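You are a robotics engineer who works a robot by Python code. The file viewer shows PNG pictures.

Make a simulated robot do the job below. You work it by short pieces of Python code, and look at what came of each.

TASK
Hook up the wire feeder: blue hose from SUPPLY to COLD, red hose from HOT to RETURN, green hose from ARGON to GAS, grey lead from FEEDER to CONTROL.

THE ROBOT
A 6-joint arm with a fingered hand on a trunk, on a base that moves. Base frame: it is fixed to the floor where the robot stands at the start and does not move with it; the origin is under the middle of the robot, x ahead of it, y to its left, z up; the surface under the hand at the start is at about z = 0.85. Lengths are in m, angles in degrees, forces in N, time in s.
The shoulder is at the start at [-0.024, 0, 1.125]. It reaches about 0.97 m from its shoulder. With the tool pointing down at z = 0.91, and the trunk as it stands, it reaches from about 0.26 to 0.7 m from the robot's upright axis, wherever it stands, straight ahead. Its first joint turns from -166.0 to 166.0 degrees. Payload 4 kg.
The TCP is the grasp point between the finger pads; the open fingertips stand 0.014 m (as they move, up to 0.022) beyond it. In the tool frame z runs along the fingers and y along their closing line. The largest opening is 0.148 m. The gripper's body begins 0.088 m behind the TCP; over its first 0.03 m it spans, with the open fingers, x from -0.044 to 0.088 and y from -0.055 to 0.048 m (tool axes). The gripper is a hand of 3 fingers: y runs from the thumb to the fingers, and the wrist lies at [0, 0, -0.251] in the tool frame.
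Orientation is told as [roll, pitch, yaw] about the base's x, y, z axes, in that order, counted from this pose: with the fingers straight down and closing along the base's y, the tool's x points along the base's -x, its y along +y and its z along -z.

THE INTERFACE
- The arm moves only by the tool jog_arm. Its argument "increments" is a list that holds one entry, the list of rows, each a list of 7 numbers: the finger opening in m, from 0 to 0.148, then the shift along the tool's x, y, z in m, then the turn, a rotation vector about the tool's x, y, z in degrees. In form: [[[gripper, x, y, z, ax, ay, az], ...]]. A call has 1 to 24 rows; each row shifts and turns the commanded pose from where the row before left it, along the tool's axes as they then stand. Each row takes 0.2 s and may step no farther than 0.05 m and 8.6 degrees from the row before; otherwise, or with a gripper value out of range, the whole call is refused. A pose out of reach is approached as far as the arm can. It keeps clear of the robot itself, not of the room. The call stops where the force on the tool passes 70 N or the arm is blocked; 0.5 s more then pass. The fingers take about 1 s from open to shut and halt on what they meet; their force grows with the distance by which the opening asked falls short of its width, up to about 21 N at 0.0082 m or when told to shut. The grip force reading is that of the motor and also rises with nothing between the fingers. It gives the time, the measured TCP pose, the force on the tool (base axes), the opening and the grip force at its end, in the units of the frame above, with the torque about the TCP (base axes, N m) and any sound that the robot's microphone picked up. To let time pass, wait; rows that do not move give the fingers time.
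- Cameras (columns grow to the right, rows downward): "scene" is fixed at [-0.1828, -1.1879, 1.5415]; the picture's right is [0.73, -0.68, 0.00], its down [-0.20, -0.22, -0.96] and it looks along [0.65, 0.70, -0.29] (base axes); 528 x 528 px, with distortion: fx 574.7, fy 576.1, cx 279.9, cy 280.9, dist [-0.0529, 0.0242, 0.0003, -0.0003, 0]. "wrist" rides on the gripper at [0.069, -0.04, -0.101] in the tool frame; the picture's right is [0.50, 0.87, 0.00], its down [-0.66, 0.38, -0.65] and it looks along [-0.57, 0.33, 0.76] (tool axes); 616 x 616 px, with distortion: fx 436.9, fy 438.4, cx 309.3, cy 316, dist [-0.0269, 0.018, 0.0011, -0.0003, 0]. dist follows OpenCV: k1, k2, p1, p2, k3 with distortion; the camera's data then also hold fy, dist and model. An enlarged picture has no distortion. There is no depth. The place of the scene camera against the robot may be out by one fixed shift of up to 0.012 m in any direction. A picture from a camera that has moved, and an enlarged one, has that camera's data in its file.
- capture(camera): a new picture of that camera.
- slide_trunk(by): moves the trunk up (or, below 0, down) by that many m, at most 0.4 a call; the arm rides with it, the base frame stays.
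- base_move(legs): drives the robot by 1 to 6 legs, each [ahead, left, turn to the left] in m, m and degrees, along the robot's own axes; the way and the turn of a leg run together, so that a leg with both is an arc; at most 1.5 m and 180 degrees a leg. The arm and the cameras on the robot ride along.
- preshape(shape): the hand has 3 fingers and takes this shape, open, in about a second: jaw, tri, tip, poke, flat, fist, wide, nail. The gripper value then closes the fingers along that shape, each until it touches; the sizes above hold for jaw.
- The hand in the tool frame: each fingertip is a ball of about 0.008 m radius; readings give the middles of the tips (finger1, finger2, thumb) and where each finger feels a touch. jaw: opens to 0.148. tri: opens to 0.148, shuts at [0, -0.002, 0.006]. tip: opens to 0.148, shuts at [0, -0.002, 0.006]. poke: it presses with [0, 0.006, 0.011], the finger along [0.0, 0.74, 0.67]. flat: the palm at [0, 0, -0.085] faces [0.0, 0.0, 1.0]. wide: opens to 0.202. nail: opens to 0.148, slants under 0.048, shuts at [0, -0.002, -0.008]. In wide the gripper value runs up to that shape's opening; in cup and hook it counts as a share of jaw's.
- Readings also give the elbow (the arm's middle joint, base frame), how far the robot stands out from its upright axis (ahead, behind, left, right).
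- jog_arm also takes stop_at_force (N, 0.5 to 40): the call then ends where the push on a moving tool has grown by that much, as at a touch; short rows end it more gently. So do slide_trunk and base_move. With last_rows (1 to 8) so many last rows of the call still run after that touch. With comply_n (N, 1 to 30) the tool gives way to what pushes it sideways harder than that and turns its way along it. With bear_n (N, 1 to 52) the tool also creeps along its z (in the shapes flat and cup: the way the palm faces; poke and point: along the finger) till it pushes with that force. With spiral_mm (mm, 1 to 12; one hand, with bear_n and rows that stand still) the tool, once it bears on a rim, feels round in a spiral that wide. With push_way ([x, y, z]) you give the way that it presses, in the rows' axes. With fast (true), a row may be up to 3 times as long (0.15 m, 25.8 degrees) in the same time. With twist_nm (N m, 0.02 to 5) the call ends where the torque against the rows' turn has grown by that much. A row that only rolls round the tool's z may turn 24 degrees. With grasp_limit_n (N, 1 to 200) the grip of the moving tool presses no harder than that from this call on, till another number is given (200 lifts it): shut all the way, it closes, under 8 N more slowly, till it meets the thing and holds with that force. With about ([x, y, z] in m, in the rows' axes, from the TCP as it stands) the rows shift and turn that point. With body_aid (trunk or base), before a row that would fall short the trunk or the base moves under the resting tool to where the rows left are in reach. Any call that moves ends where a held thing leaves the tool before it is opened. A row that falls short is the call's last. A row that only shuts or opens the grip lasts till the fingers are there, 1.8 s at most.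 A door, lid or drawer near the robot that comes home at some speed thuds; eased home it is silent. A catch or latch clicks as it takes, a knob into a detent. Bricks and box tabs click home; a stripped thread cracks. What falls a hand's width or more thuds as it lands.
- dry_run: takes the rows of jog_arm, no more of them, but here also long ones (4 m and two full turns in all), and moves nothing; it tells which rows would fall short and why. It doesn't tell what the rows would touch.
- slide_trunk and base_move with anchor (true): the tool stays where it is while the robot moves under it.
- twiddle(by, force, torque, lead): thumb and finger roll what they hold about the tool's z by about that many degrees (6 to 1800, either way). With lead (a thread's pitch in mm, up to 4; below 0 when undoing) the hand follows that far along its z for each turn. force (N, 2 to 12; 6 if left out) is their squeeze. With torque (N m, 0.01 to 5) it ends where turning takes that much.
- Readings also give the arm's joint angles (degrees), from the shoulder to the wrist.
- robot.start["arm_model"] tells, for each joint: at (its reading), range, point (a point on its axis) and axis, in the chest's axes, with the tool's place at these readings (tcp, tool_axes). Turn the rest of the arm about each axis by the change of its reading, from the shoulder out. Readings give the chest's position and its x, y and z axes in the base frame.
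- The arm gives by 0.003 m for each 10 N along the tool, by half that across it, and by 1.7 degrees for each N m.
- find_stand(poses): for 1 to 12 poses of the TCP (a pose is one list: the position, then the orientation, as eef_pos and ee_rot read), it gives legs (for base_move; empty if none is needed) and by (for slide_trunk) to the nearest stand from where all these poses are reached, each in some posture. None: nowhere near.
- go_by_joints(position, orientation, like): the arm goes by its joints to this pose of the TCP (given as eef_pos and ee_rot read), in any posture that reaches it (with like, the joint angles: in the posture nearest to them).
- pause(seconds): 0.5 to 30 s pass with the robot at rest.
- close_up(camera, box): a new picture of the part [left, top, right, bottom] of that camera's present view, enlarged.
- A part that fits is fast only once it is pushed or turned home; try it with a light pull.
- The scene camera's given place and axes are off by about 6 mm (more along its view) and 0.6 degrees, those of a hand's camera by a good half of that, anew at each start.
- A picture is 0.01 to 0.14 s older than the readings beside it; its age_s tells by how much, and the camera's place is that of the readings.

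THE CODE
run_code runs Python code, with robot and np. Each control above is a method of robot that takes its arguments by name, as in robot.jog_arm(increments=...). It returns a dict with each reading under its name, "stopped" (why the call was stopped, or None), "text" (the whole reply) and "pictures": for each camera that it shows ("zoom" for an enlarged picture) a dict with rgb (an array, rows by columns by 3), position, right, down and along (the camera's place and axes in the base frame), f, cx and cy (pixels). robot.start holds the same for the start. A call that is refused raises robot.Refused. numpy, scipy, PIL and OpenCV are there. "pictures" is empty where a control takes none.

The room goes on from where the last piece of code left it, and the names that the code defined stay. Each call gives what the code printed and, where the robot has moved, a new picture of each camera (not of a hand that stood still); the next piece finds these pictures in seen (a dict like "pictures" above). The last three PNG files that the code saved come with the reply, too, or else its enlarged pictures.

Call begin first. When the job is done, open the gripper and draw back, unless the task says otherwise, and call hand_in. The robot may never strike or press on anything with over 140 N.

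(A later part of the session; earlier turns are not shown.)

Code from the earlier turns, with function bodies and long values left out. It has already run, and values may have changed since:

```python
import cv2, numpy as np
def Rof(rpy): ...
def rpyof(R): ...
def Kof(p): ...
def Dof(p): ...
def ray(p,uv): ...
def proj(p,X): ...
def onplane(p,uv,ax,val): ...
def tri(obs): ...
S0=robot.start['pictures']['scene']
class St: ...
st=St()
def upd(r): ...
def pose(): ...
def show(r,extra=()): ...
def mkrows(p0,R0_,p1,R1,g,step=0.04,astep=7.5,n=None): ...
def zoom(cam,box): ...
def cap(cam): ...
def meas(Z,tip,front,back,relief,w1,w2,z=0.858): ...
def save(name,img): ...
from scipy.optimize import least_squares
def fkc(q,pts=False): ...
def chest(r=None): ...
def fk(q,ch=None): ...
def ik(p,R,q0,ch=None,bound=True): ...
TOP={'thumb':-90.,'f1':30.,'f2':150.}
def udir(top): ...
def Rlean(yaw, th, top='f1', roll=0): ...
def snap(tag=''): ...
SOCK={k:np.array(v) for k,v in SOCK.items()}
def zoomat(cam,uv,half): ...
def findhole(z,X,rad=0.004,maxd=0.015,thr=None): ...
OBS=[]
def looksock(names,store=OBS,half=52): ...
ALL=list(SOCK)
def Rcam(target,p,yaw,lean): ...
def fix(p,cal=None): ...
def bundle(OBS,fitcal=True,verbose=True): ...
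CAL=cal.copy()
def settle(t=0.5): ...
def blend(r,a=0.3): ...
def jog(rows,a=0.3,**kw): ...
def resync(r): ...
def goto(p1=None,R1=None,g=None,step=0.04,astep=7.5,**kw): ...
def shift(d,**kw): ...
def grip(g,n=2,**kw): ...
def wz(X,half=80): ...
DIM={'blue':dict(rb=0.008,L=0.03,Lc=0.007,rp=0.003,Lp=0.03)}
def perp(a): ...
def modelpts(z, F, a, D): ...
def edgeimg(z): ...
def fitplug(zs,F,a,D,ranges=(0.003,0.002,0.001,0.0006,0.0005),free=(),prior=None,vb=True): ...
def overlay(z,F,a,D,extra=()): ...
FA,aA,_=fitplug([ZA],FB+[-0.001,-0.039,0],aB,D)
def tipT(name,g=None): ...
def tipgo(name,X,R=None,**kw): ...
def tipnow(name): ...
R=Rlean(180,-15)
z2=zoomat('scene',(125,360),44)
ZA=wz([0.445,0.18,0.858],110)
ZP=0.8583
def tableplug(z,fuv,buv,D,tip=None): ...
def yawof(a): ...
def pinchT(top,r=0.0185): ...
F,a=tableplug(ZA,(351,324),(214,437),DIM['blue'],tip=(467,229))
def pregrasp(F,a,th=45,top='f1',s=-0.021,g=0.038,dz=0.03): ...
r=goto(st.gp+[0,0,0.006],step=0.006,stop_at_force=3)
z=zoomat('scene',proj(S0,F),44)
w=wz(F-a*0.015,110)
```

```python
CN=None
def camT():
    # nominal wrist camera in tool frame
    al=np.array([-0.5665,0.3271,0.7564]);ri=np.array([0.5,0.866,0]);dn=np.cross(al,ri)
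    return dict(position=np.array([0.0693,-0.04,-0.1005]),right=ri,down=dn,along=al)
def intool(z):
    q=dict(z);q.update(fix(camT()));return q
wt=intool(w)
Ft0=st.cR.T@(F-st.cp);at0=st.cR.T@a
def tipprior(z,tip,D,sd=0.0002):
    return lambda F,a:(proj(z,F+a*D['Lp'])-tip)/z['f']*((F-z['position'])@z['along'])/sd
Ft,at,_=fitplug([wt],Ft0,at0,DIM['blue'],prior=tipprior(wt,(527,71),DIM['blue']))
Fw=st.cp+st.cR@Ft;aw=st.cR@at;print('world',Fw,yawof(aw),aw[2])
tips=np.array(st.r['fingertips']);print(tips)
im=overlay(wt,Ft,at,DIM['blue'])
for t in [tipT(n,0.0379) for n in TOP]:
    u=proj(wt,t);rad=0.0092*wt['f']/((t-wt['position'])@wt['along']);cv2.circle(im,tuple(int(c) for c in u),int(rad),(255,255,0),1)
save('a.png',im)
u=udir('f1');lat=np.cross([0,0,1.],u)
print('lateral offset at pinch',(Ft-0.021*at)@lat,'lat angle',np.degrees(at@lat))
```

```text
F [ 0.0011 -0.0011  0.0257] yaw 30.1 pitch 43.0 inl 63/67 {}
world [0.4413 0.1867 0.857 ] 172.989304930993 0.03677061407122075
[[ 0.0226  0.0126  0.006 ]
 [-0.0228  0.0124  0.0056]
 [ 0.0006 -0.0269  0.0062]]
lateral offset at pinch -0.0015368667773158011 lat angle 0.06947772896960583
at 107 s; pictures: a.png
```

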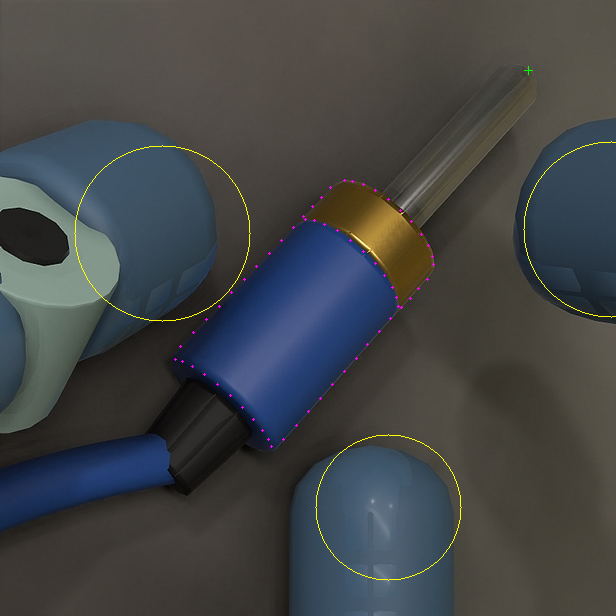

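```python
def bundle(OBS,fitcal=True,verbose=True):
    names=sorted({o[0] for o in OBS if sum(x[0]==o[0] for x in OBS)>=2})
    ob=[o for o in OBS if o[0] in names]
    def res(x):
        cal=x[:6] if fitcal else CAL;out=[]
        for k,z,uv in ob:
            X=x[6+3*names.index(k):][:3];q=fix(z,cal)
            d=(X-q['position'])@q['along']
            out+=list((proj(q,X)-uv)/q['f']*d/np.hypot(0.0006,d*0.002))
        return np.r_[out,(x[0]+x[4]*0.09-0.0015)/0.0002,(x[1:3])/0.003,(x[3:6])/np.radians(0.4)]
    s=least_squares(res,np.r_[CAL,np.concatenate([SOCK[k] for k in names])],loss='soft_l1',x_scale=1e-3)
    cov=np.linalg.inv(s.jac.T@s.jac);sd=np.sqrt(np.diag(cov))
    if verbose:
        print('cal',s.x[:3]*1000,np.degrees(s.x[3:6]),'sd',sd[:3]*1000,np.degrees(sd[3:6]),'cost',s.cost)
        for i,k in enumerate(names):print(k,s.x[6+3*i:][:3],sd[6+3*i:][:3]*1000)
    return s.x[:6],{k:s.x[6+3*i:][:3].copy() for i,k in enumerate(names)}
CAL,P=bundle(OBS);SOCK.update(P)
wt=intool(w)
Ft,at,_=fitplug([wt],Ft,at,DIM['blue'],prior=tipprior(wt,(527,71),DIM['blue']))
Fw=st.cp+st.cR@Ft;aw=st.cR@at;print('world',Fw,yawof(aw),aw[2])
off=(Ft-0.021*at)@lat;print('lat',off,'pinch s',(pinchT('f1')+st.cR.T@[0,0,-0.006]-Ft)@at)
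r=shift(st.cR@lat*off)
r=grip(0.027,3);show(r,['fingertips','touch'])
r=shift([0,0,-0.009],step=0.0015,stop_at_force=2.5);show(r,['fingertips','touch']);print(st.cp-st.gp)
```

```text
cal [ 1.7689  0.2424 -2.743 ] [-0.2087 -0.2079  0.4569] sd [0.2721 1.777  1.4946] [0.1924 0.0715 0.1514] cost 7.641842688207676
COLD [ 0.8083 -0.0692  0.9008] [1.0648 0.6641 1.454 ]
CONTROL [ 0.8467 -0.2858  0.9002] [1.7733 1.327  1.5229]
FEEDER [ 0.8788 -0.4731  0.9005] [2.5905 1.8416 1.8305]
GAS [ 0.8311 -0.2144  0.9028] [2.9721 2.016  2.2958]
HOT [ 0.8193 -0.1371  0.9015] [2.0214 1.1731 1.8576]
RETURN [0.7595 0.2062 0.9012] [1.9781 1.4338 1.7914]
SUPPLY [0.7772 0.1081 0.9012] [1.6909 0.7644 1.6944]
F [0.0021 0.0001 0.0257] yaw 30.2 pitch 43.3 inl 63/67 {}
world [0.4404 0.1873 0.8581] 172.9218112995978 0.032386449350670435
lat -0.0009982818624899282 pinch s -0.02179652946587375
eef_pos=[0.461, 0.1855, 0.8759] | ee_rot=[26.7, 38.0, 32.3] | ft_force=[-1.1, -0.4, 0.1] | wrist_torque=[0.01, 0.03, -0.03] | finger_gap=0.0274 | gripper_force=0.0 | stopped=None | fingertips=[[0.0174, 0.0112, 0.006], [-0.019, 0.0112, 0.0064], [0.0005, -0.0211, 0.0061]] | touch=None
STOPPED stopped in row 5: the force on the tool changed by as much as was asked; the commanded pose now lies on the row's line, as far along as the tool got
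eef_pos=[0.4603, 0.1862, 0.8718] | ee_rot=[26.6, 38.0, 32.3] | ft_force=[0.7, 0.3, 1.4] | wrist_torque=[-0.04, -0.03, 0.04] | finger_gap=0.0261 | gripper_force=0.0 | stopped=stopped in row 5: the force on the tool changed by as much as was asked; the commanded pose now lies on the row's line, as far along as the tool got | fingertips=[[0.0174, 0.0112, 0.006], [-0.019, 0.0112, 0.0064], [0.0005, -0.0211, 0.0061]] | touch=[None, None, [-0.004, -0.0215, 0.0148]]
[0.0007 0.     0.0027]
at 110 s; pictures: scene, wrist
```

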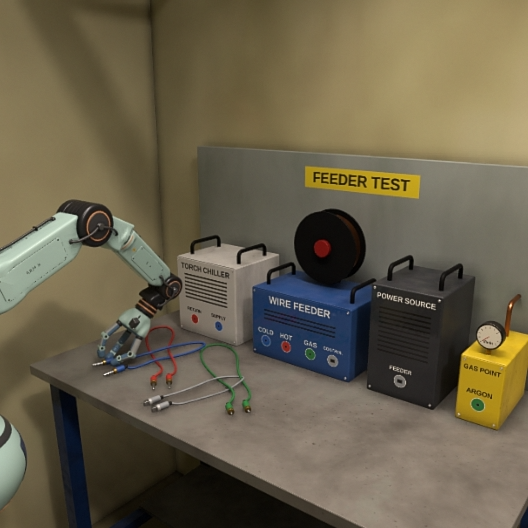

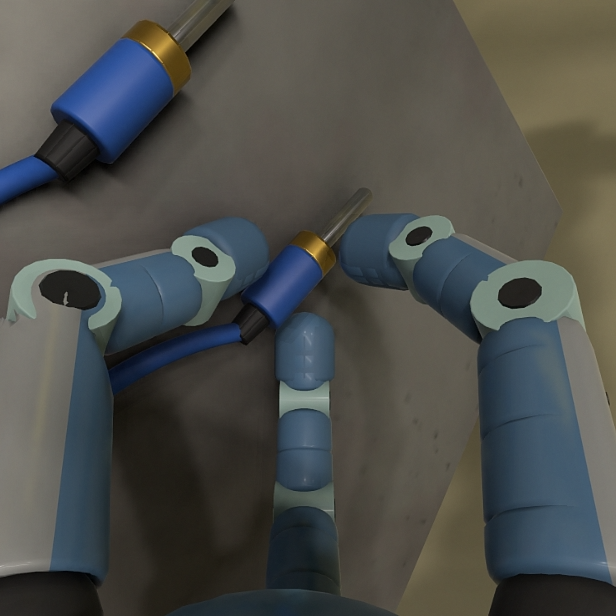

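```python
r=goto(st.cp+[0,0,-0.001],g=0.020,a=0);r=grip(0.020,2);show(r,['fingertips','touch'])
r=grip(0.012,3);show(r,['fingertips','touch'])
w=wz(st.cp+st.cR@np.array([0,0,0.015]),110)
z=zoomat('scene',proj(S0,F),44)
save('a.png',w['rgb']);save('b.png',z['rgb'])
```

```text
eef_pos=[0.4593, 0.1861, 0.8693] | ee_rot=[26.7, 37.9, 32.3] | ft_force=[0.4, -0.3, 1.4] | wrist_torque=[-0.02, -0.01, 0.02] | finger_gap=0.0196 | gripper_force=2.4 | stopped=None | fingertips=[[0.014, 0.008, 0.0052], [-0.013, 0.0086, 0.0047], [0.0004, -0.0171, 0.0061]] | touch=[None, [-0.0117, 0.0032, 0.0062], [-0.0041, -0.0112, 0.0077]]
eef_pos=[0.4592, 0.1858, 0.8726] | ee_rot=[26.5, 37.9, 32.4] | ft_force=[-0.1, -0.3, 4.4] | wrist_torque=[0.03, 0.01, 0.02] | finger_gap=0.0159 | gripper_force=6.9 | stopped=None | fingertips=[[0.0067, 0.0046, 0.0026], [-0.0067, 0.0096, 0.0025], [0.0003, -0.0129, 0.0037]] | touch=[None, [-0.008, 0.0047, 0.0106], [-0.0036, -0.0091, 0.0074]]
at 113 s; pictures: scene, wrist, a.png, b.png
```

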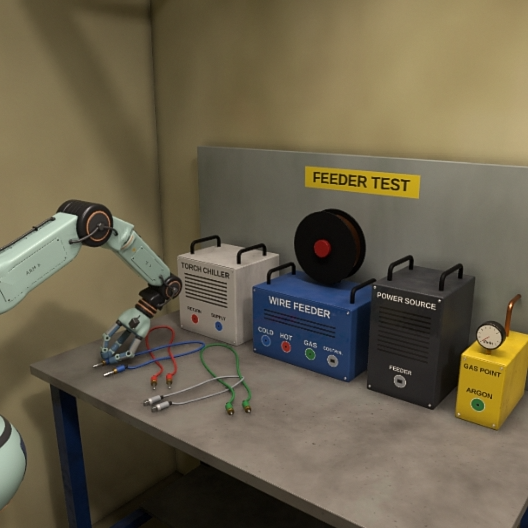

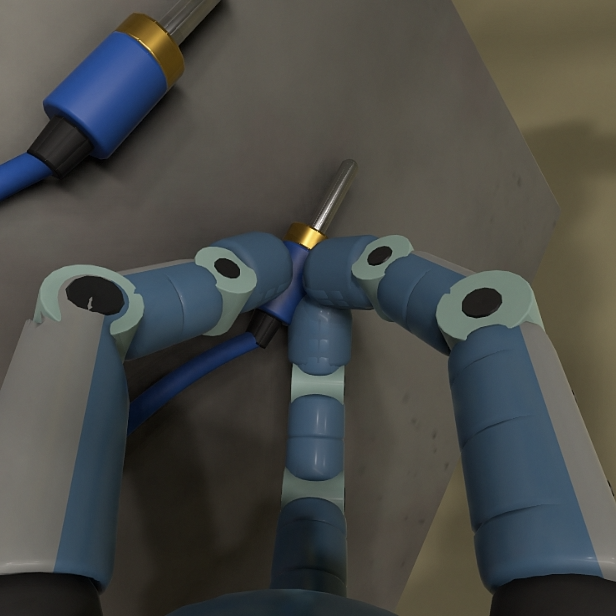

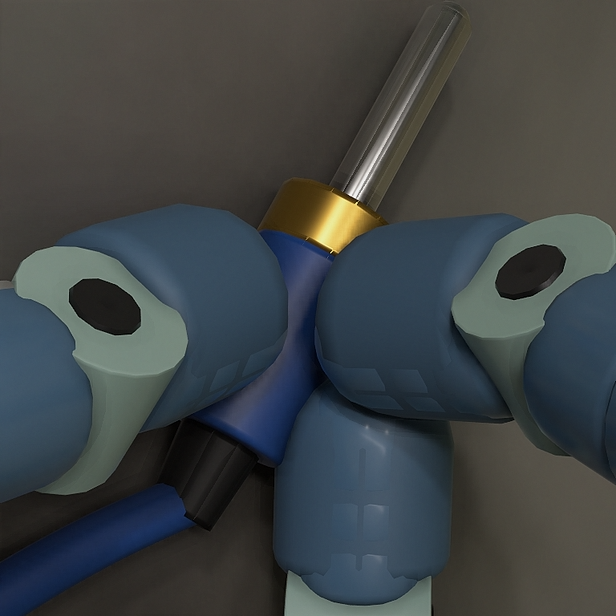

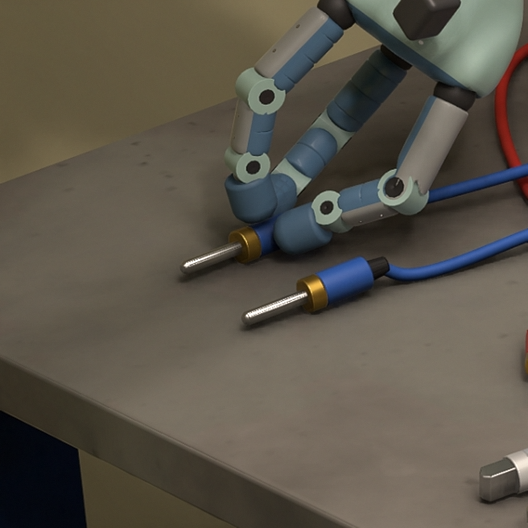

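```python
r=grip(0.022,2);r=goto(st.cp+[0,0,0.004],g=0.036);r=grip(0.036,2);r=shift([0,0,0.004]);show(r,['fingertips','touch'])
w=wz(st.cp+st.cR@np.array([0,0,0.02]),110)
```

```text
eef_pos=[0.46, 0.1852, 0.878] | ee_rot=[26.7, 37.8, 32.4] | ft_force=[0.4, 0.6, 0.7] | wrist_torque=[-0.03, 0.01, -0.04] | finger_gap=0.0349 | gripper_force=0.0 | stopped=None | fingertips=[[0.0225, 0.0125, 0.0056], [-0.0215, 0.0129, 0.0058], [-0.0007, -0.0259, 0.0061]] | touch=None
at 117 s; pictures: scene, wrist, 211_zoom.png
```

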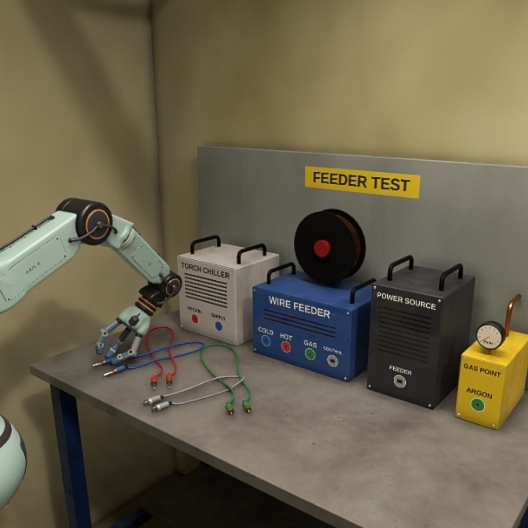

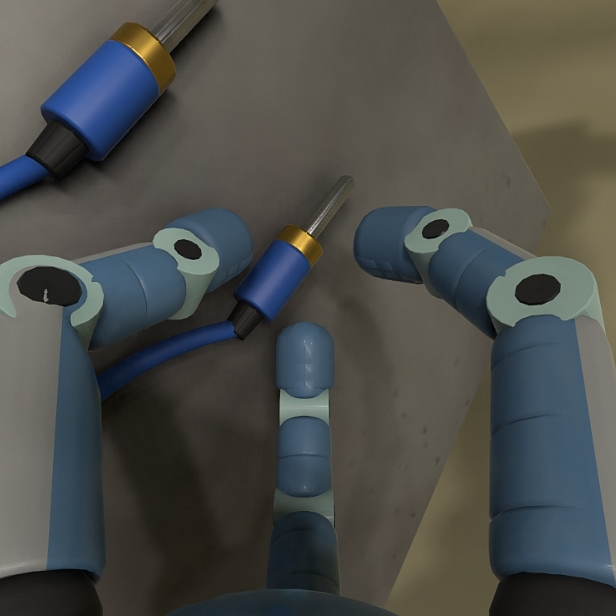

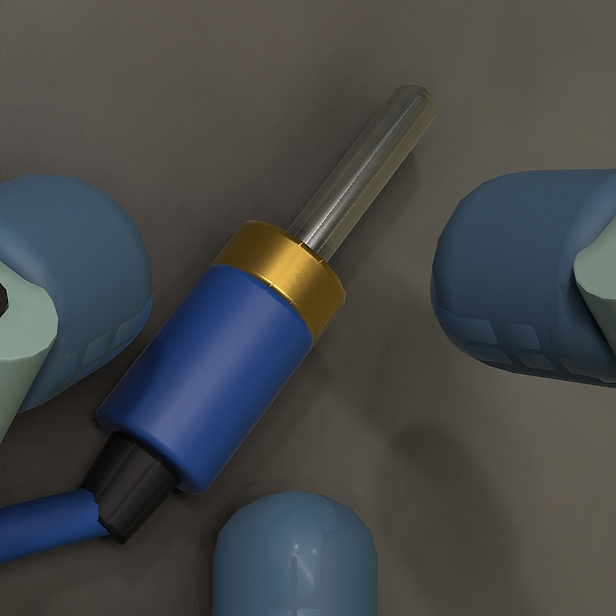

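```python
def inworld(z):
    q=intool(z);p,R=z['tp'],z['tR']
    q['position']=p+R@q['position']
    for k in('right','down','along'):q[k]=R@q[k]
    return q
F,a=tableplug(inworld(w),(290,272),(146,452),DIM['blue'],tip=(421,88))
def lightpinch(F,a,th=47,top='f1',s=-0.019,gl=0.019):
    r=pregrasp(F,a,th,top,s,g=0.036,dz=0.008)
    r=grip(0.027,2)
    r=shift([0,0,-0.010],step=0.0015,stop_at_force=2.5);show(r,['touch']);print('touch at',(st.cp-st.gp)*1000)
    r=goto(st.cp+[0,0,-0.0015],g=0.022,a=0);r=grip(gl,3);show(r,['fingertips','touch'])
    return r
r=lightpinch(F,a)
w1=wz(st.cp+st.cR@np.array([0,0,0.015]),110)
r=shift([0,0,0.02],step=0.004);show(r,['fingertips','touch'])
w=wz(st.cp+st.cR@np.array([0,0,0.015]),110)
z=zoomat('scene',proj(S0,st.cp),44)
save('a.png',np.hstack([w1['rgb'],w['rgb']]));save('b.png',z['rgb'])
```

```text
F [0.4399 0.1855 0.8594] yaw 178.6 pitch 0.9 inl 64/70 {}
STOPPED stopped in row 6: the force on the tool changed by as much as was asked; the commanded pose now lies on the row's line, as far along as the tool got
eef_pos=[0.4566, 0.1851, 0.8713] | ee_rot=[28.2, 39.3, 39.0] | ft_force=[-0.4, 0.0, 1.1] | wrist_torque=[-0.03, 0.04, 0.02] | finger_gap=0.0273 | gripper_force=0.0 | stopped=stopped in row 6: the force on the tool changed by as much as was asked; the commanded pose now lies on the row's line, as far along as the tool got | touch=[None, None, [-0.0053, -0.0217, 0.015]]
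touch at [-0.3595  0.0288  2.143 ]
eef_pos=[0.4559, 0.1842, 0.8702] | ee_rot=[28.2, 39.3, 39.0] | ft_force=[-1.0, 0.4, -0.2] | wrist_torque=[-0.02, 0.0, -0.02] | finger_gap=0.02 | gripper_force=5.6 | stopped=None | fingertips=[[0.0051, 0.0036, 0.0007], [-0.0124, 0.0084, 0.0031], [-0.0005, -0.0153, 0.0054]] | touch=[None, [-0.0102, 0.0028, 0.0044], [-0.0023, -0.0111, 0.0051]]
eef_pos=[0.4549, 0.1856, 0.8885] | ee_rot=[28.2, 39.3, 39.0] | ft_force=[0.3, 0.2, -0.5] | wrist_torque=[0.02, 0.0, 0.01] | finger_gap=0.0194 | gripper_force=1.3 | stopped=None | fingertips=[[0.012, 0.0067, 0.0045], [-0.0142, 0.0079, 0.005], [-0.0003, -0.0169, 0.0048]] | touch=[None, [-0.0124, 0.0025, 0.0071], [-0.0042, -0.012, 0.0062]]
at 124 s; pictures: scene, wrist, a.png, b.png
```

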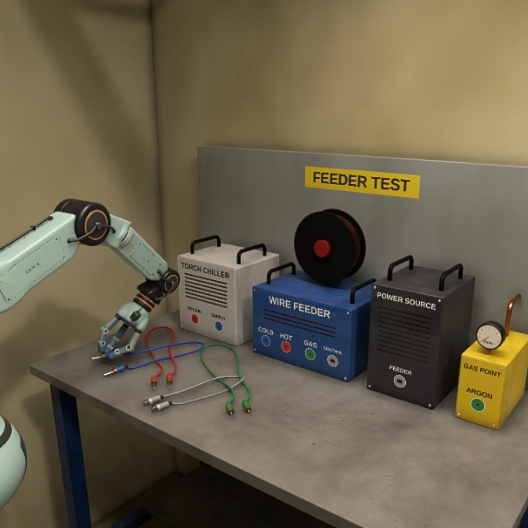

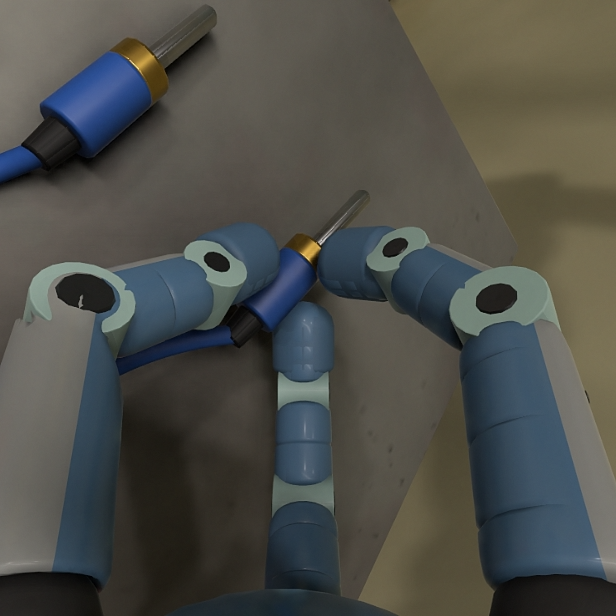

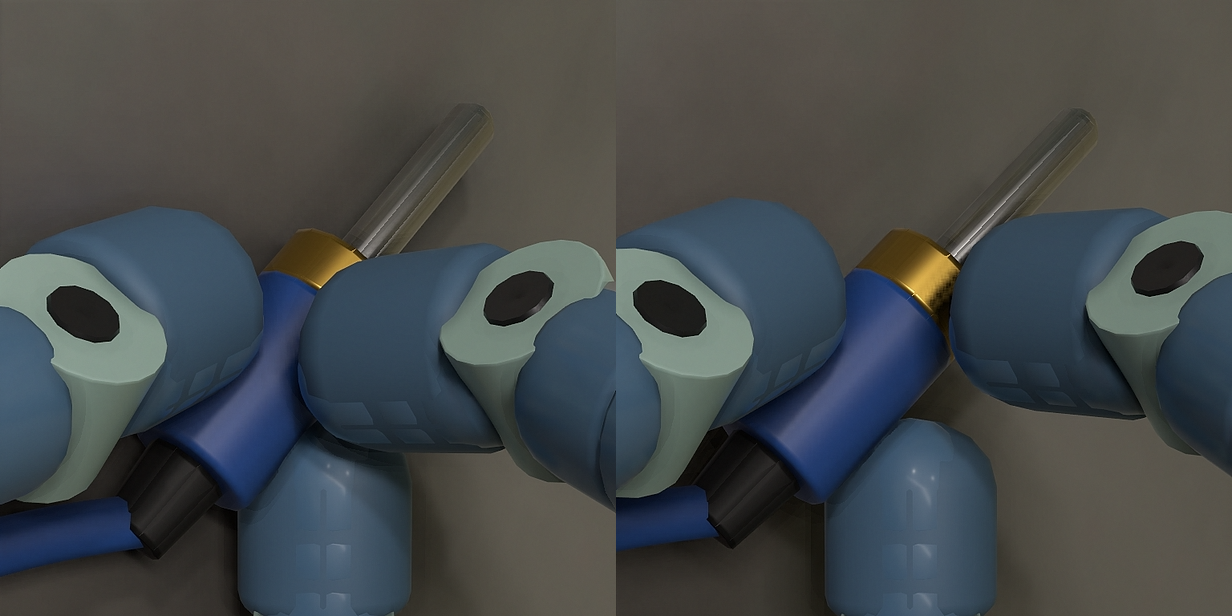

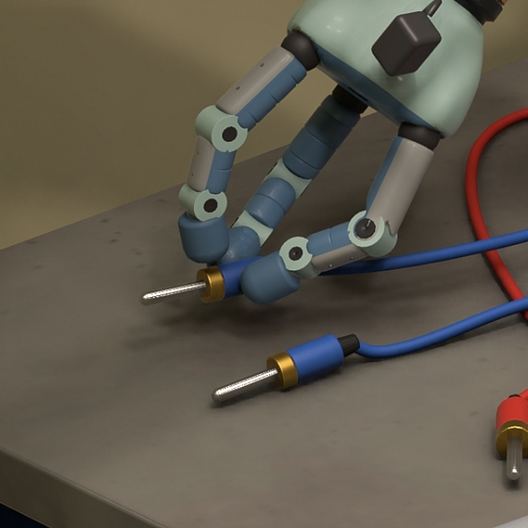

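```python
r=shift([0,0,0.012],step=0.004)
ims=[];ims2=[]
def sz(X=None,half=44): return zoomat('scene',proj(S0,st.cp if X is None else X),half)
for lim in [3,5]:
    r=grip(0.0,4,grasp_limit_n=lim);r=settle(0.7);show(r,['fingertips','touch'])
    w=wz(st.cp+st.cR@np.array([0,0,0.015]),110);ims.append(w['rgb']);ims2.append(sz()['rgb'])
save('a.png',np.hstack(ims));save('b.png',np.hstack(ims2))
```

```text
STOPPED stopped in row 3: the held thing left the tool; the commanded pose is now the measured one
eef_pos=[0.4558, 0.1844, 0.8983] | ee_rot=[28.2, 39.3, 39.0] | ft_force=[0.4, 0.4, 0.1] | wrist_torque=[-0.02, 0.01, -0.01] | finger_gap=0.0 | gripper_force=3.0 | stopped=None | fingertips=[[0.0052, 0.0043, 0.0068], [-0.0071, 0.0043, 0.0074], [0.0006, -0.0065, 0.006]] | touch=None
eef_pos=[0.4558, 0.1844, 0.8983] | ee_rot=[28.2, 39.3, 39.0] | ft_force=[-0.1, -0.6, -0.6] | wrist_torque=[0.0, -0.01, 0.0] | finger_gap=0.0 | gripper_force=5.3 | stopped=None | fingertips=[[0.0052, 0.0043, 0.0068], [-0.0064, 0.0041, 0.0064], [0.0006, -0.0065, 0.006]] | touch=None
at 129 s; pictures: scene, wrist, a.png, b.png
```

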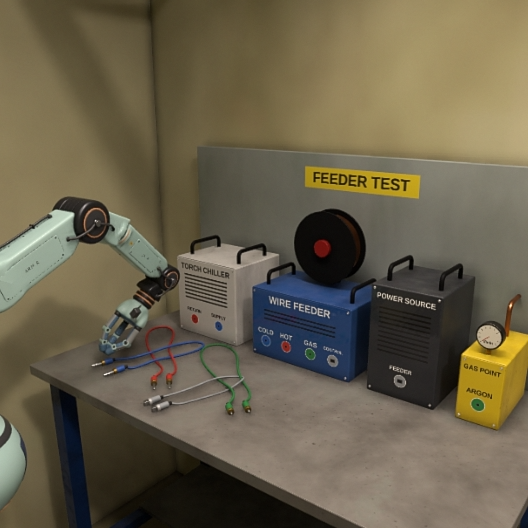

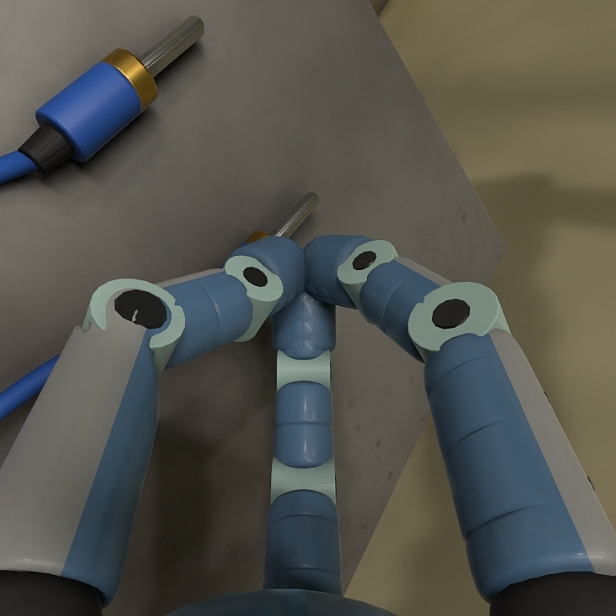

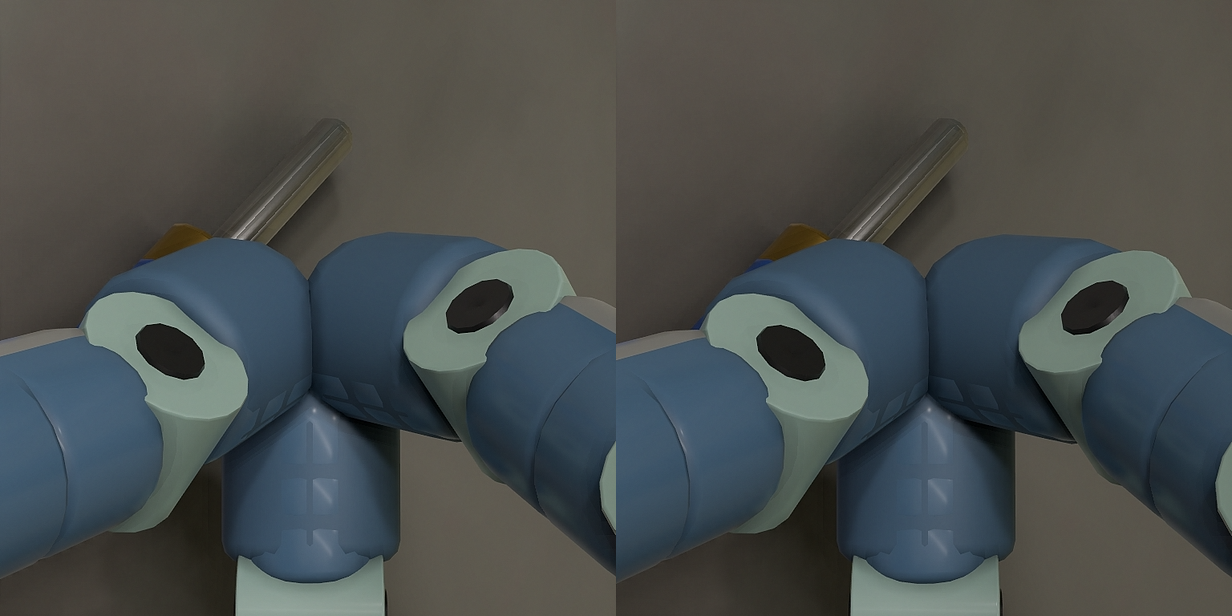

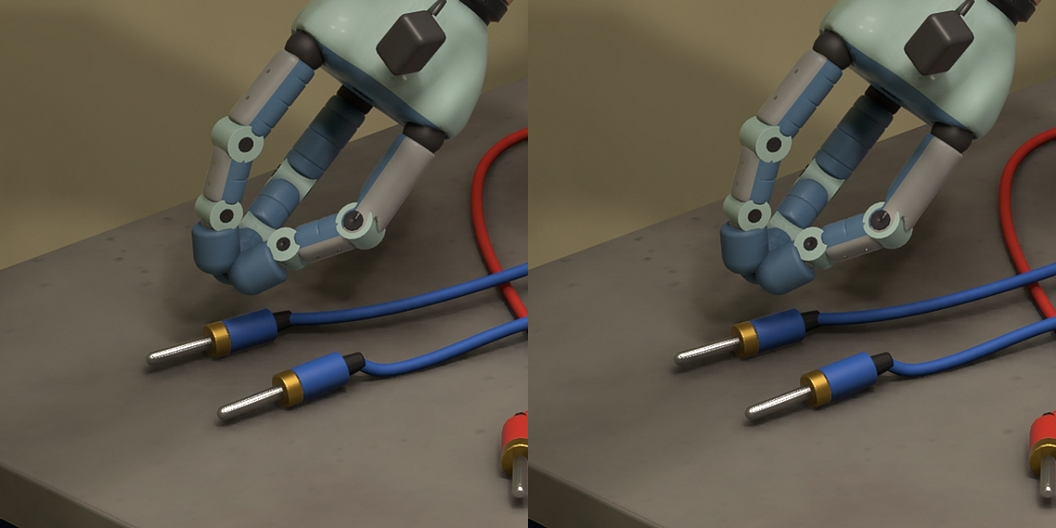

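```python
r=grip(0.04,3);r=goto(st.gp+[0,0,0.012])
w=wz(st.cp+st.cR@np.array([0,0,0.02]),110)
```

```text
at 131 s; pictures: scene, wrist, 240_zoom.png
```

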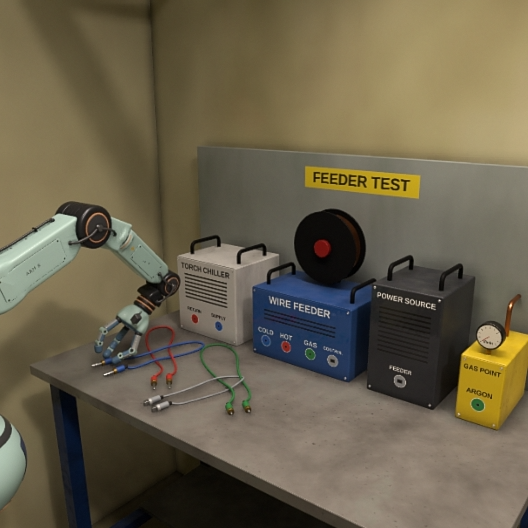

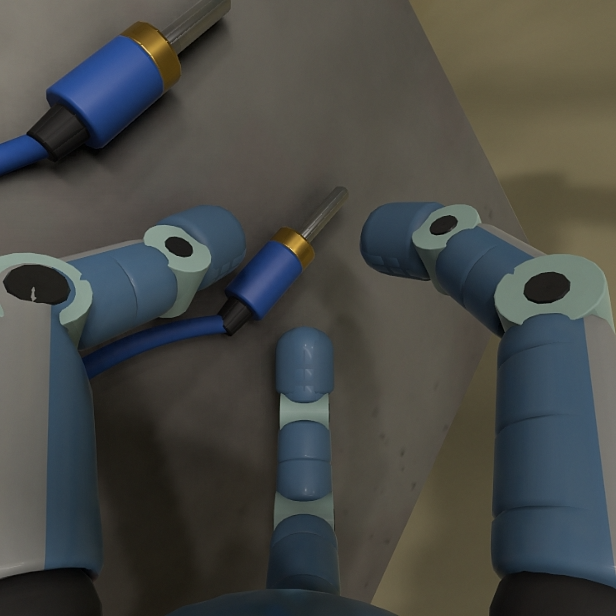

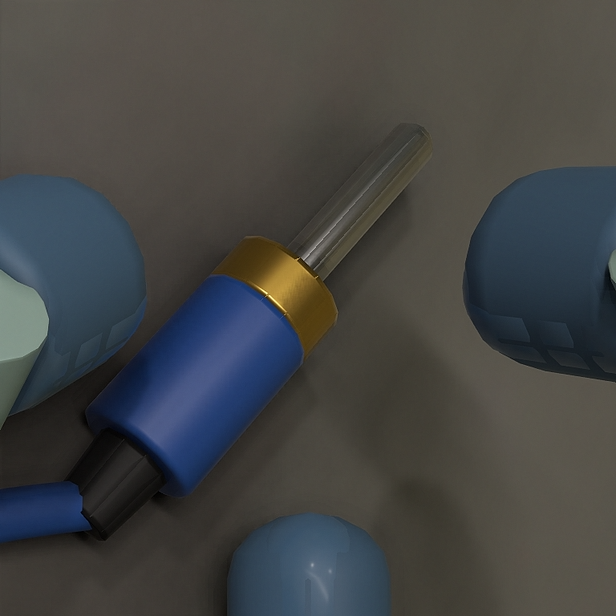

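```python
def gstate(r,tag=''):
    t=np.array(r['fingertips'])*1000;u=udir(st.top);l=np.cross([0,0,1.],u)
    T=np.stack([t@u,t@l,t[:,2]],1).round(1)
    to=r.get('touch') or [None]*3
    N=[None if x is None else (lambda d:np.array([d@u,d@l,d[2]]).round(1).tolist())(np.array(x)*1000-t[i]) for i,x in enumerate(to)]
    print(tag,'t%.1f'%r['clock'],'gap',r['finger_gap'],'F',r['gripper_force'],'tips(u,l,z)',T.tolist(),'touch',N,'ft',r['ft_force'],r['stopped'] or '')
F,a=tableplug(inworld(w),(284,283),(133,452),DIM['blue'],tip=(419,129))
r=pregrasp(F,a,47,'f1',-0.019,g=0.036,dz=0.008)
r=grip(0.027,2)
r=shift([0,0,-0.010],step=0.0015,stop_at_force=2.5);gstate(r);print('touch at',(st.cp-st.gp)*1000)
r=goto(st.cp+[0,0,-0.002],a=0);gstate(r)
r=grip(0.0,1,grasp_limit_n=3);gstate(r)
r=settle();gstate(r)
w1=wz(st.cp+st.cR@np.array([0,0,0.015]),110)
r=shift([0,0,0.008],step=0.004);gstate(r)
for i in range(4):
    r=settle(1.5);gstate(r)
w=wz(st.cp+st.cR@np.array([0,0,0.015]),110)
save('a.png',np.hstack([w1['rgb'],w['rgb']]));save('b.png',sz()['rgb'])
```

```text
F [0.4367 0.1851 0.8585] yaw 178.7 pitch 1.7 inl 64/70 {}
STOPPED stopped in row 6: the force on the tool changed by as much as was asked; the commanded pose now lies on the row's line, as far along as the tool got
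 t134.3 gap 0.0267 F 0.0 tips(u,l,z) [[21.6, 1.0, 4.9], [-11.0, 18.7, 6.5], [-10.4, -17.7, 5.9]] touch [None, None, [-4.9, 1.3, 9.0]] ft [-0.2, 0.0, 2.5] stopped in row 6: the force on the tool changed by as much as was asked; the commanded pose now lies on the row's line, as far along as the tool got
touch at [0.4077 0.2586 1.643 ]
 t134.7 gap 0.0264 F 0.2 tips(u,l,z) [[21.6, 1.0, 4.9], [-11.0, 18.7, 6.5], [-9.5, -16.8, 6.3]] touch [None, None, [-6.2, 0.5, 8.0]] ft [0.9, -1.4, 6.3] 
 t135.6 gap 0.0167 F 0.1 tips(u,l,z) [[13.3, 0.4, 5.5], [-9.3, 16.9, 5.6], [-7.5, -14.7, 5.8]] touch [None, [-0.5, -7.9, 1.7], [-4.6, 4.2, 5.8]] ft [-1.3, 0.4, 0.1] 
 t136.3 gap 0.0137 F 2.3 tips(u,l,z) [[8.9, 0.2, 6.1], [-8.3, 14.8, 6.0], [-7.5, -14.7, 5.8]] touch [[-2.3, 0.6, 6.7], [-1.4, -6.1, 0.8], [-0.9, 8.0, 0.4]] ft [0.3, 0.7, 0.5] 
 t137.1 gap 0.0131 F 3.1 tips(u,l,z) [[6.3, 0.4, 4.8], [-8.3, 14.8, 6.0], [-8.0, -12.6, 6.2]] touch [[-4.8, 0.0, 5.1], [-0.6, -6.4, -0.7], [-0.9, 6.0, 0.3]] ft [-0.1, -0.1, -1.0] 
 t138.6 gap 0.0156 F 2.5 tips(u,l,z) [[8.2, -0.4, 4.1], [-9.3, 14.9, 5.6], [-7.3, -12.7, 5.3]] touch [[-6.5, 1.2, 6.2], [0.2, -6.5, 0.0], [-0.7, 5.5, 0.5]] ft [-0.1, 0.7, -0.6] 
 t140.1 gap 0.0156 F 3.2 tips(u,l,z) [[8.2, -0.4, 4.1], [-9.3, 14.9, 5.6], [-7.3, -12.7, 5.3]] touch [[-5.3, 0.2, 7.0], [0.4, -5.9, 0.0], [-1.1, 6.2, 0.6]] ft [-0.1, 0.3, -0.6] 
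 t141.6 gap 0.0156 F 2.7 tips(u,l,z) [[8.2, -0.4, 4.1], [-9.3, 14.9, 5.6], [-7.3, -12.7, 5.3]] touch [[-5.5, 1.0, 6.9], [0.6, -6.6, 0.8], [-1.3, 6.5, 0.8]] ft [-0.1, -0.8, -0.3] 
 t143.1 gap 0.0156 F 2.5 tips(u,l,z) [[8.2, -0.4, 4.1], [-9.3, 14.9, 5.6], [-7.3, -12.7, 5.3]] touch [[-5.4, 0.3, 7.3], [0.1, -6.4, 0.7], [-1.7, 6.2, -0.2]] ft [-0.2, -0.2, -0.5]
at 143 s; pictures: scene, wrist, a.png, b.png
```

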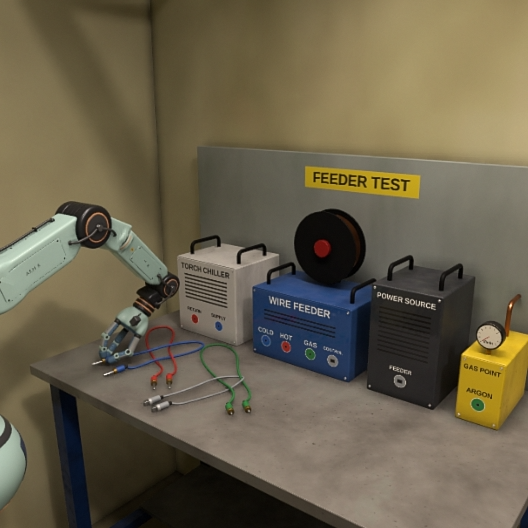

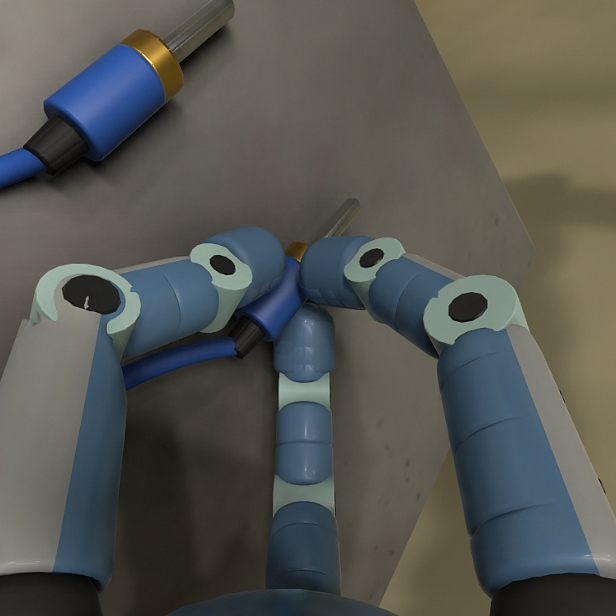

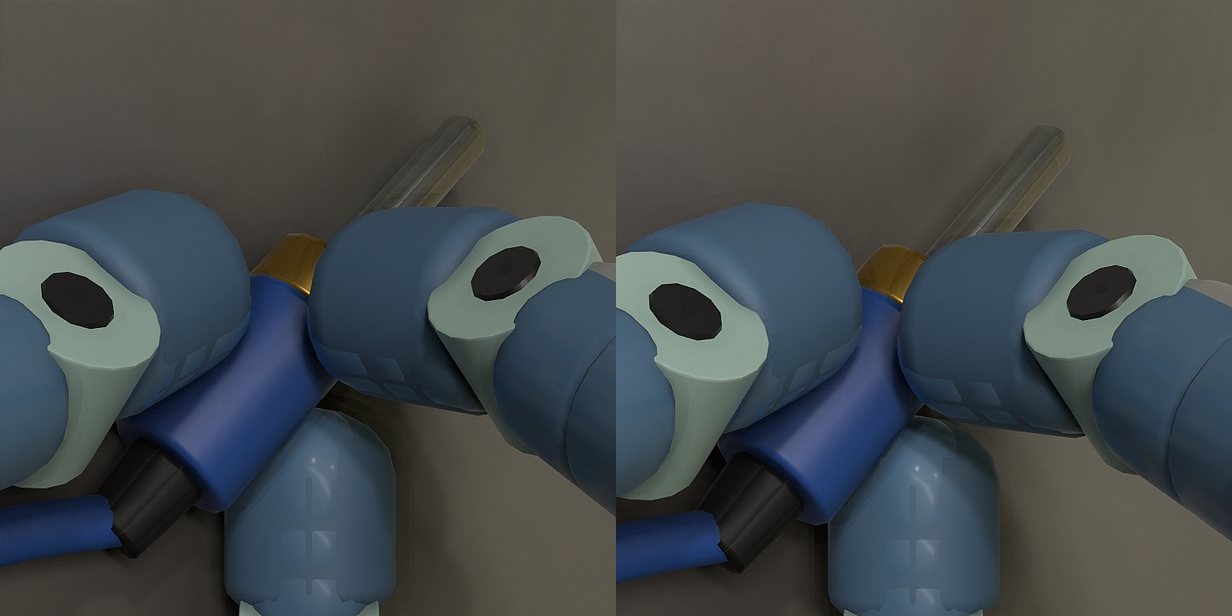

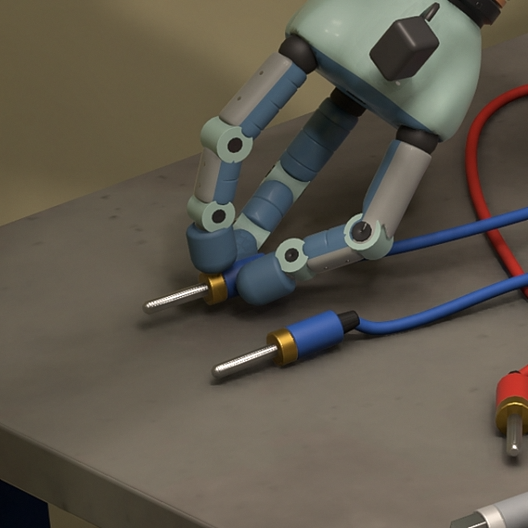

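```python
ims=[];ims2=[]
def pics():
    global w
    w=wz(st.cp+st.cR@np.array([0,0,0.02]),110);ims.append(w['rgb']);ims2.append(sz()['rgb'])
r=shift([0,0,0.008],step=0.004);gstate(r);r=settle(1);gstate(r);pics()
for lim in [4.5,6]:
    if r['stopped'] or not r.get('touch'):break
    r=grip(0.0,3,grasp_limit_n=lim);gstate(r,lim);r=settle(1.5);gstate(r);pics()
save('a.png',np.hstack(ims));save('b.png',np.hstack(ims2))
```

```text
t143.7 gap 0.0156 F 2.7 tips(u,l,z) [[8.2, -0.4, 4.1], [-9.3, 14.9, 5.6], [-7.3, -12.7, 5.3]] touch [[-5.8, 1.7, 6.7], [0.3, -6.1, 0.9], [-2.3, 6.3, 1.1]] ft [-0.5, -0.3, 0.3] 
 t144.7 gap 0.0156 F 3.5 tips(u,l,z) [[8.2, -0.4, 4.1], [-9.3, 14.9, 5.6], [-7.3, -12.7, 5.3]] touch [[-6.1, 0.5, 7.1], [0.6, -6.4, 1.0], [-1.8, 6.0, 1.0]] ft [-0.4, 1.0, 0.2] 
4.5 t145.4 gap 0.0156 F 3.0 tips(u,l,z) [[8.2, -0.4, 4.1], [-9.3, 14.9, 5.6], [-7.3, -12.7, 5.3]] touch [[-5.0, 1.7, 7.5], [0.3, -6.5, 0.4], [-0.8, 6.5, 1.1]] ft [-0.5, -0.1, -0.9] 
 t146.9 gap 0.0156 F 2.7 tips(u,l,z) [[8.2, -0.4, 4.1], [-9.3, 14.9, 5.6], [-7.3, -12.7, 5.3]] touch [[-5.5, 1.1, 7.1], [0.2, -6.7, 0.1], [-1.3, 5.5, 1.1]] ft [0.5, 0.3, 0.0] 
6 t147.6 gap 0.0156 F 2.8 tips(u,l,z) [[8.2, -0.4, 4.1], [-9.3, 14.9, 5.6], [-7.3, -12.7, 5.3]] touch [[-5.5, 1.7, 6.2], [0.9, -6.6, 1.0], [-0.9, 5.8, 1.1]] ft [0.2, -1.2, -1.7] 
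 t149.1 gap 0.0156 F 3.0 tips(u,l,z) [[8.2, -0.4, 4.1], [-9.3, 14.9, 5.6], [-7.3, -12.7, 5.3]] touch [[-5.8, 1.8, 6.9], [0.4, -6.3, 1.1], [-1.9, 6.2, 0.8]] ft [-0.2, 0.4, 0.3]
at 149 s; pictures: scene, wrist, a.png, b.png
```

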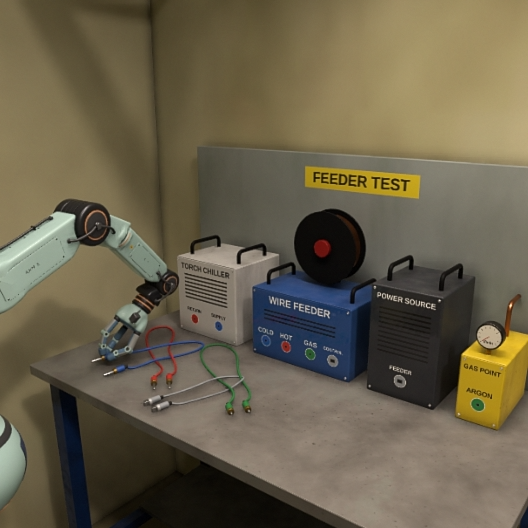

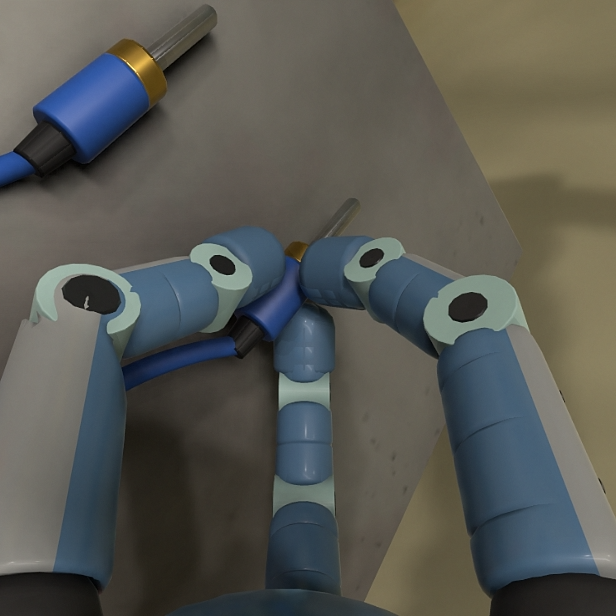

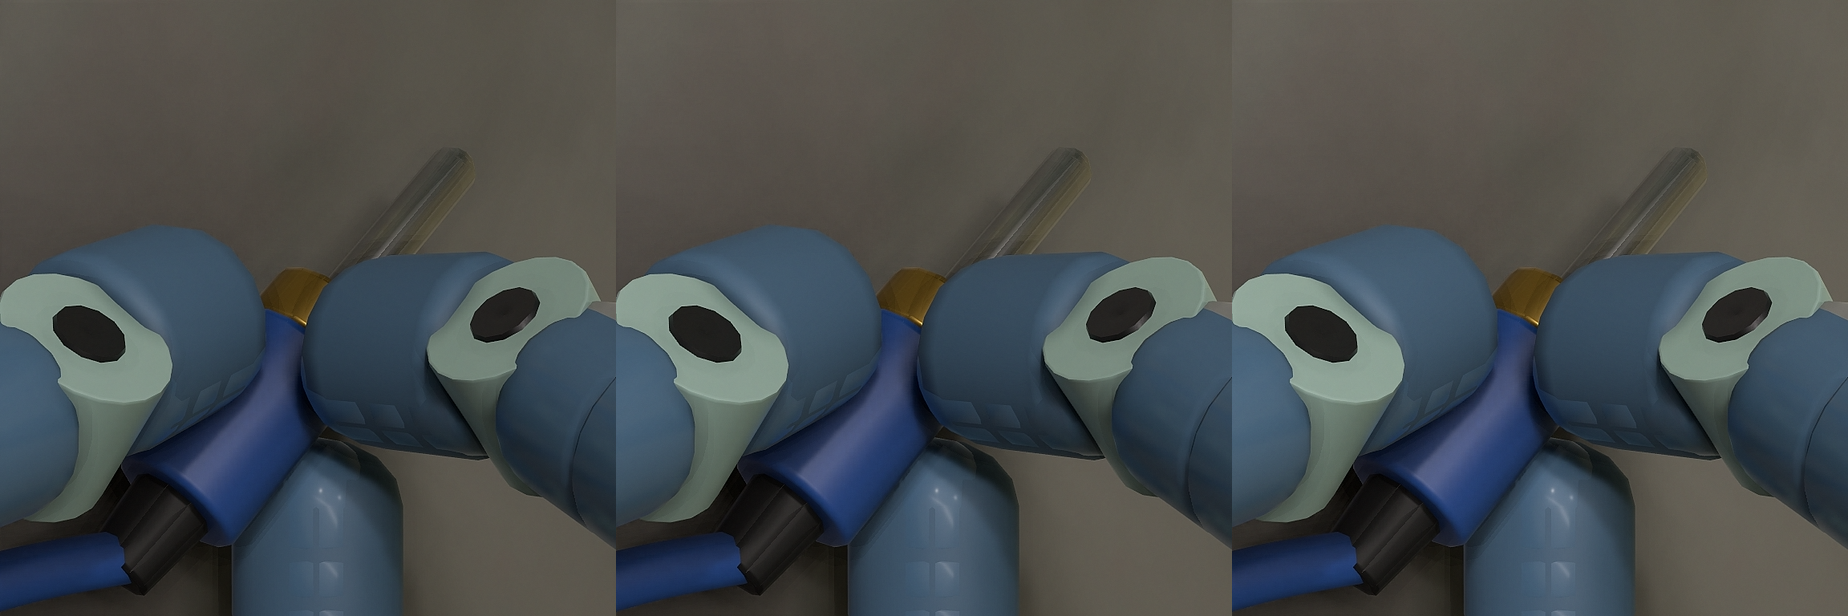

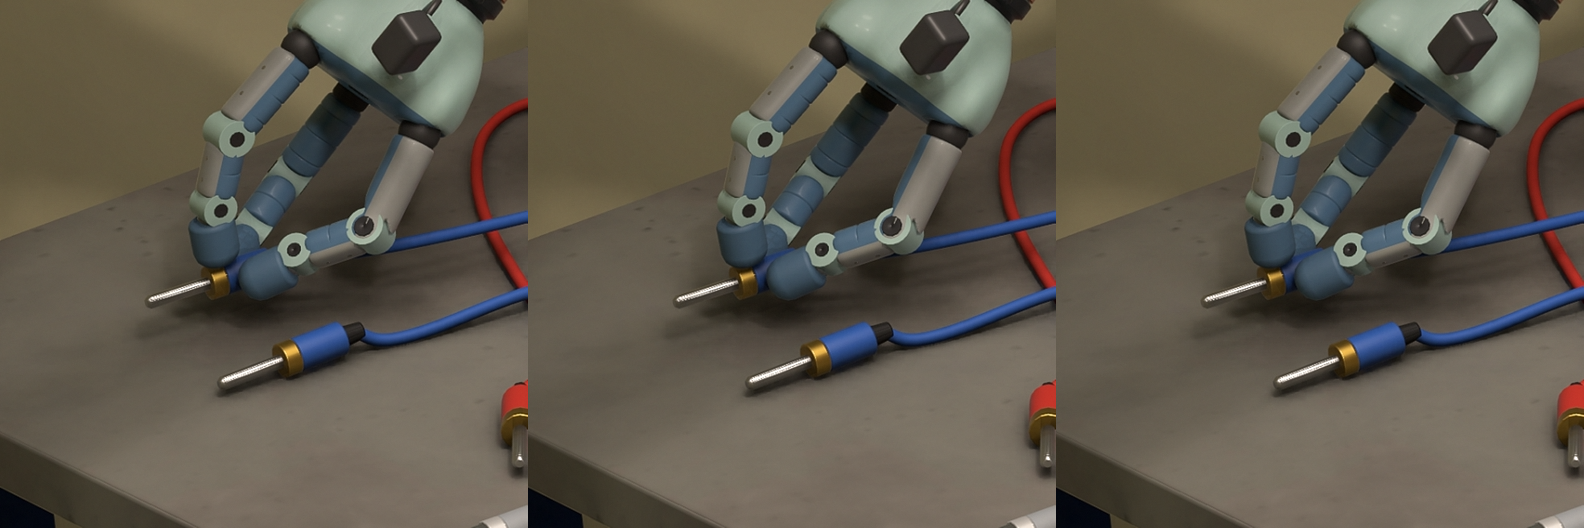

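```python
SC=np.zeros(6);SOBS={}
for k in ALL:
    z=zoomat('scene',proj(S0,SOCK[k]),44);b=findhole(z,SOCK[k],maxd=0.03)
    print(k,b)
    if b:SOBS[k]=({kk:vv for kk,vv in z.items() if kk!='rgb'},b[1])
zs=sz();save('b.png',zs['rgb'])
def fitscene(extra=[]):
    global SC
    def res(x):
        out=[]
        for k,(z,uv) in SOBS.items():
            if k=='ARGON':continue
            out+=list((proj(fix(z,x),SOCK[k])-uv)/z['f']*1.5/0.001)
        for z,uv,X in extra:out+=list((proj(fix(z,x),X)-uv)/z['f']*1.5/0.001)
        return np.r_[out,x[:3]/0.01,x[3:]/np.radians(0.6)]
    s=least_squares(res,SC,x_scale=1e-3);SC=s.x;print(SC[:3]*1000,np.degrees(SC[3:]),s.fun.round(1))
EX=[(zs,(221,388),np.array([0.4102,0.1183,0.8585]))]
print(FA,aA)
fitscene()
print(proj(fix(zs,SC),[FA,FA+aA*0.03]))
```

```text
RETURN (np.float64(0.011969710455418264), array([244.2561, 255.5854]), np.float64(0.006089878832289948))
SUPPLY (np.float64(0.011444213759004498), array([242.9126, 257.5825]), np.float64(0.006621753419941831))
COLD (np.float64(0.01041005588263732), array([244.2195, 254.3577]), np.float64(0.006652974270389284))
HOT (np.float64(0.008344162140695737), array([250.4017, 255.0769]), np.float64(0.006152023742117585))
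GAS (np.float64(0.005149291711958801), array([251.3592, 257.4078]), np.float64(0.005449164243329687))
CONTROL (np.float64(0.009595933060405433), array([241.2459, 249.9606]), np.float64(0.01309856389822244))
FEEDER (np.float64(0.008239483691951625), array([248.1921, 252.0377]), np.float64(0.014023819723953074))
ARGON (np.float64(0.0070316258206063655), array([248.2601, 255.5607]), np.float64(0.006091333817479403))
[0.4402 0.1183 0.8594] [-0.9992  0.037  -0.0126]
[-5.1018 -0.3242  3.0201] [-0.1659  0.491   0.0598] [ 0.4  0.3  0.7  0.1  0.8  0.4 -0.6 -0.3 -3.  -1.5  1.2  0.6  0.6  0.4 -0.5 -0.   0.3 -0.3  0.8  0.1]
[[291.8792 362.698 ]
 [228.5317 383.4351]]
at 149 s; pictures: b.png
```

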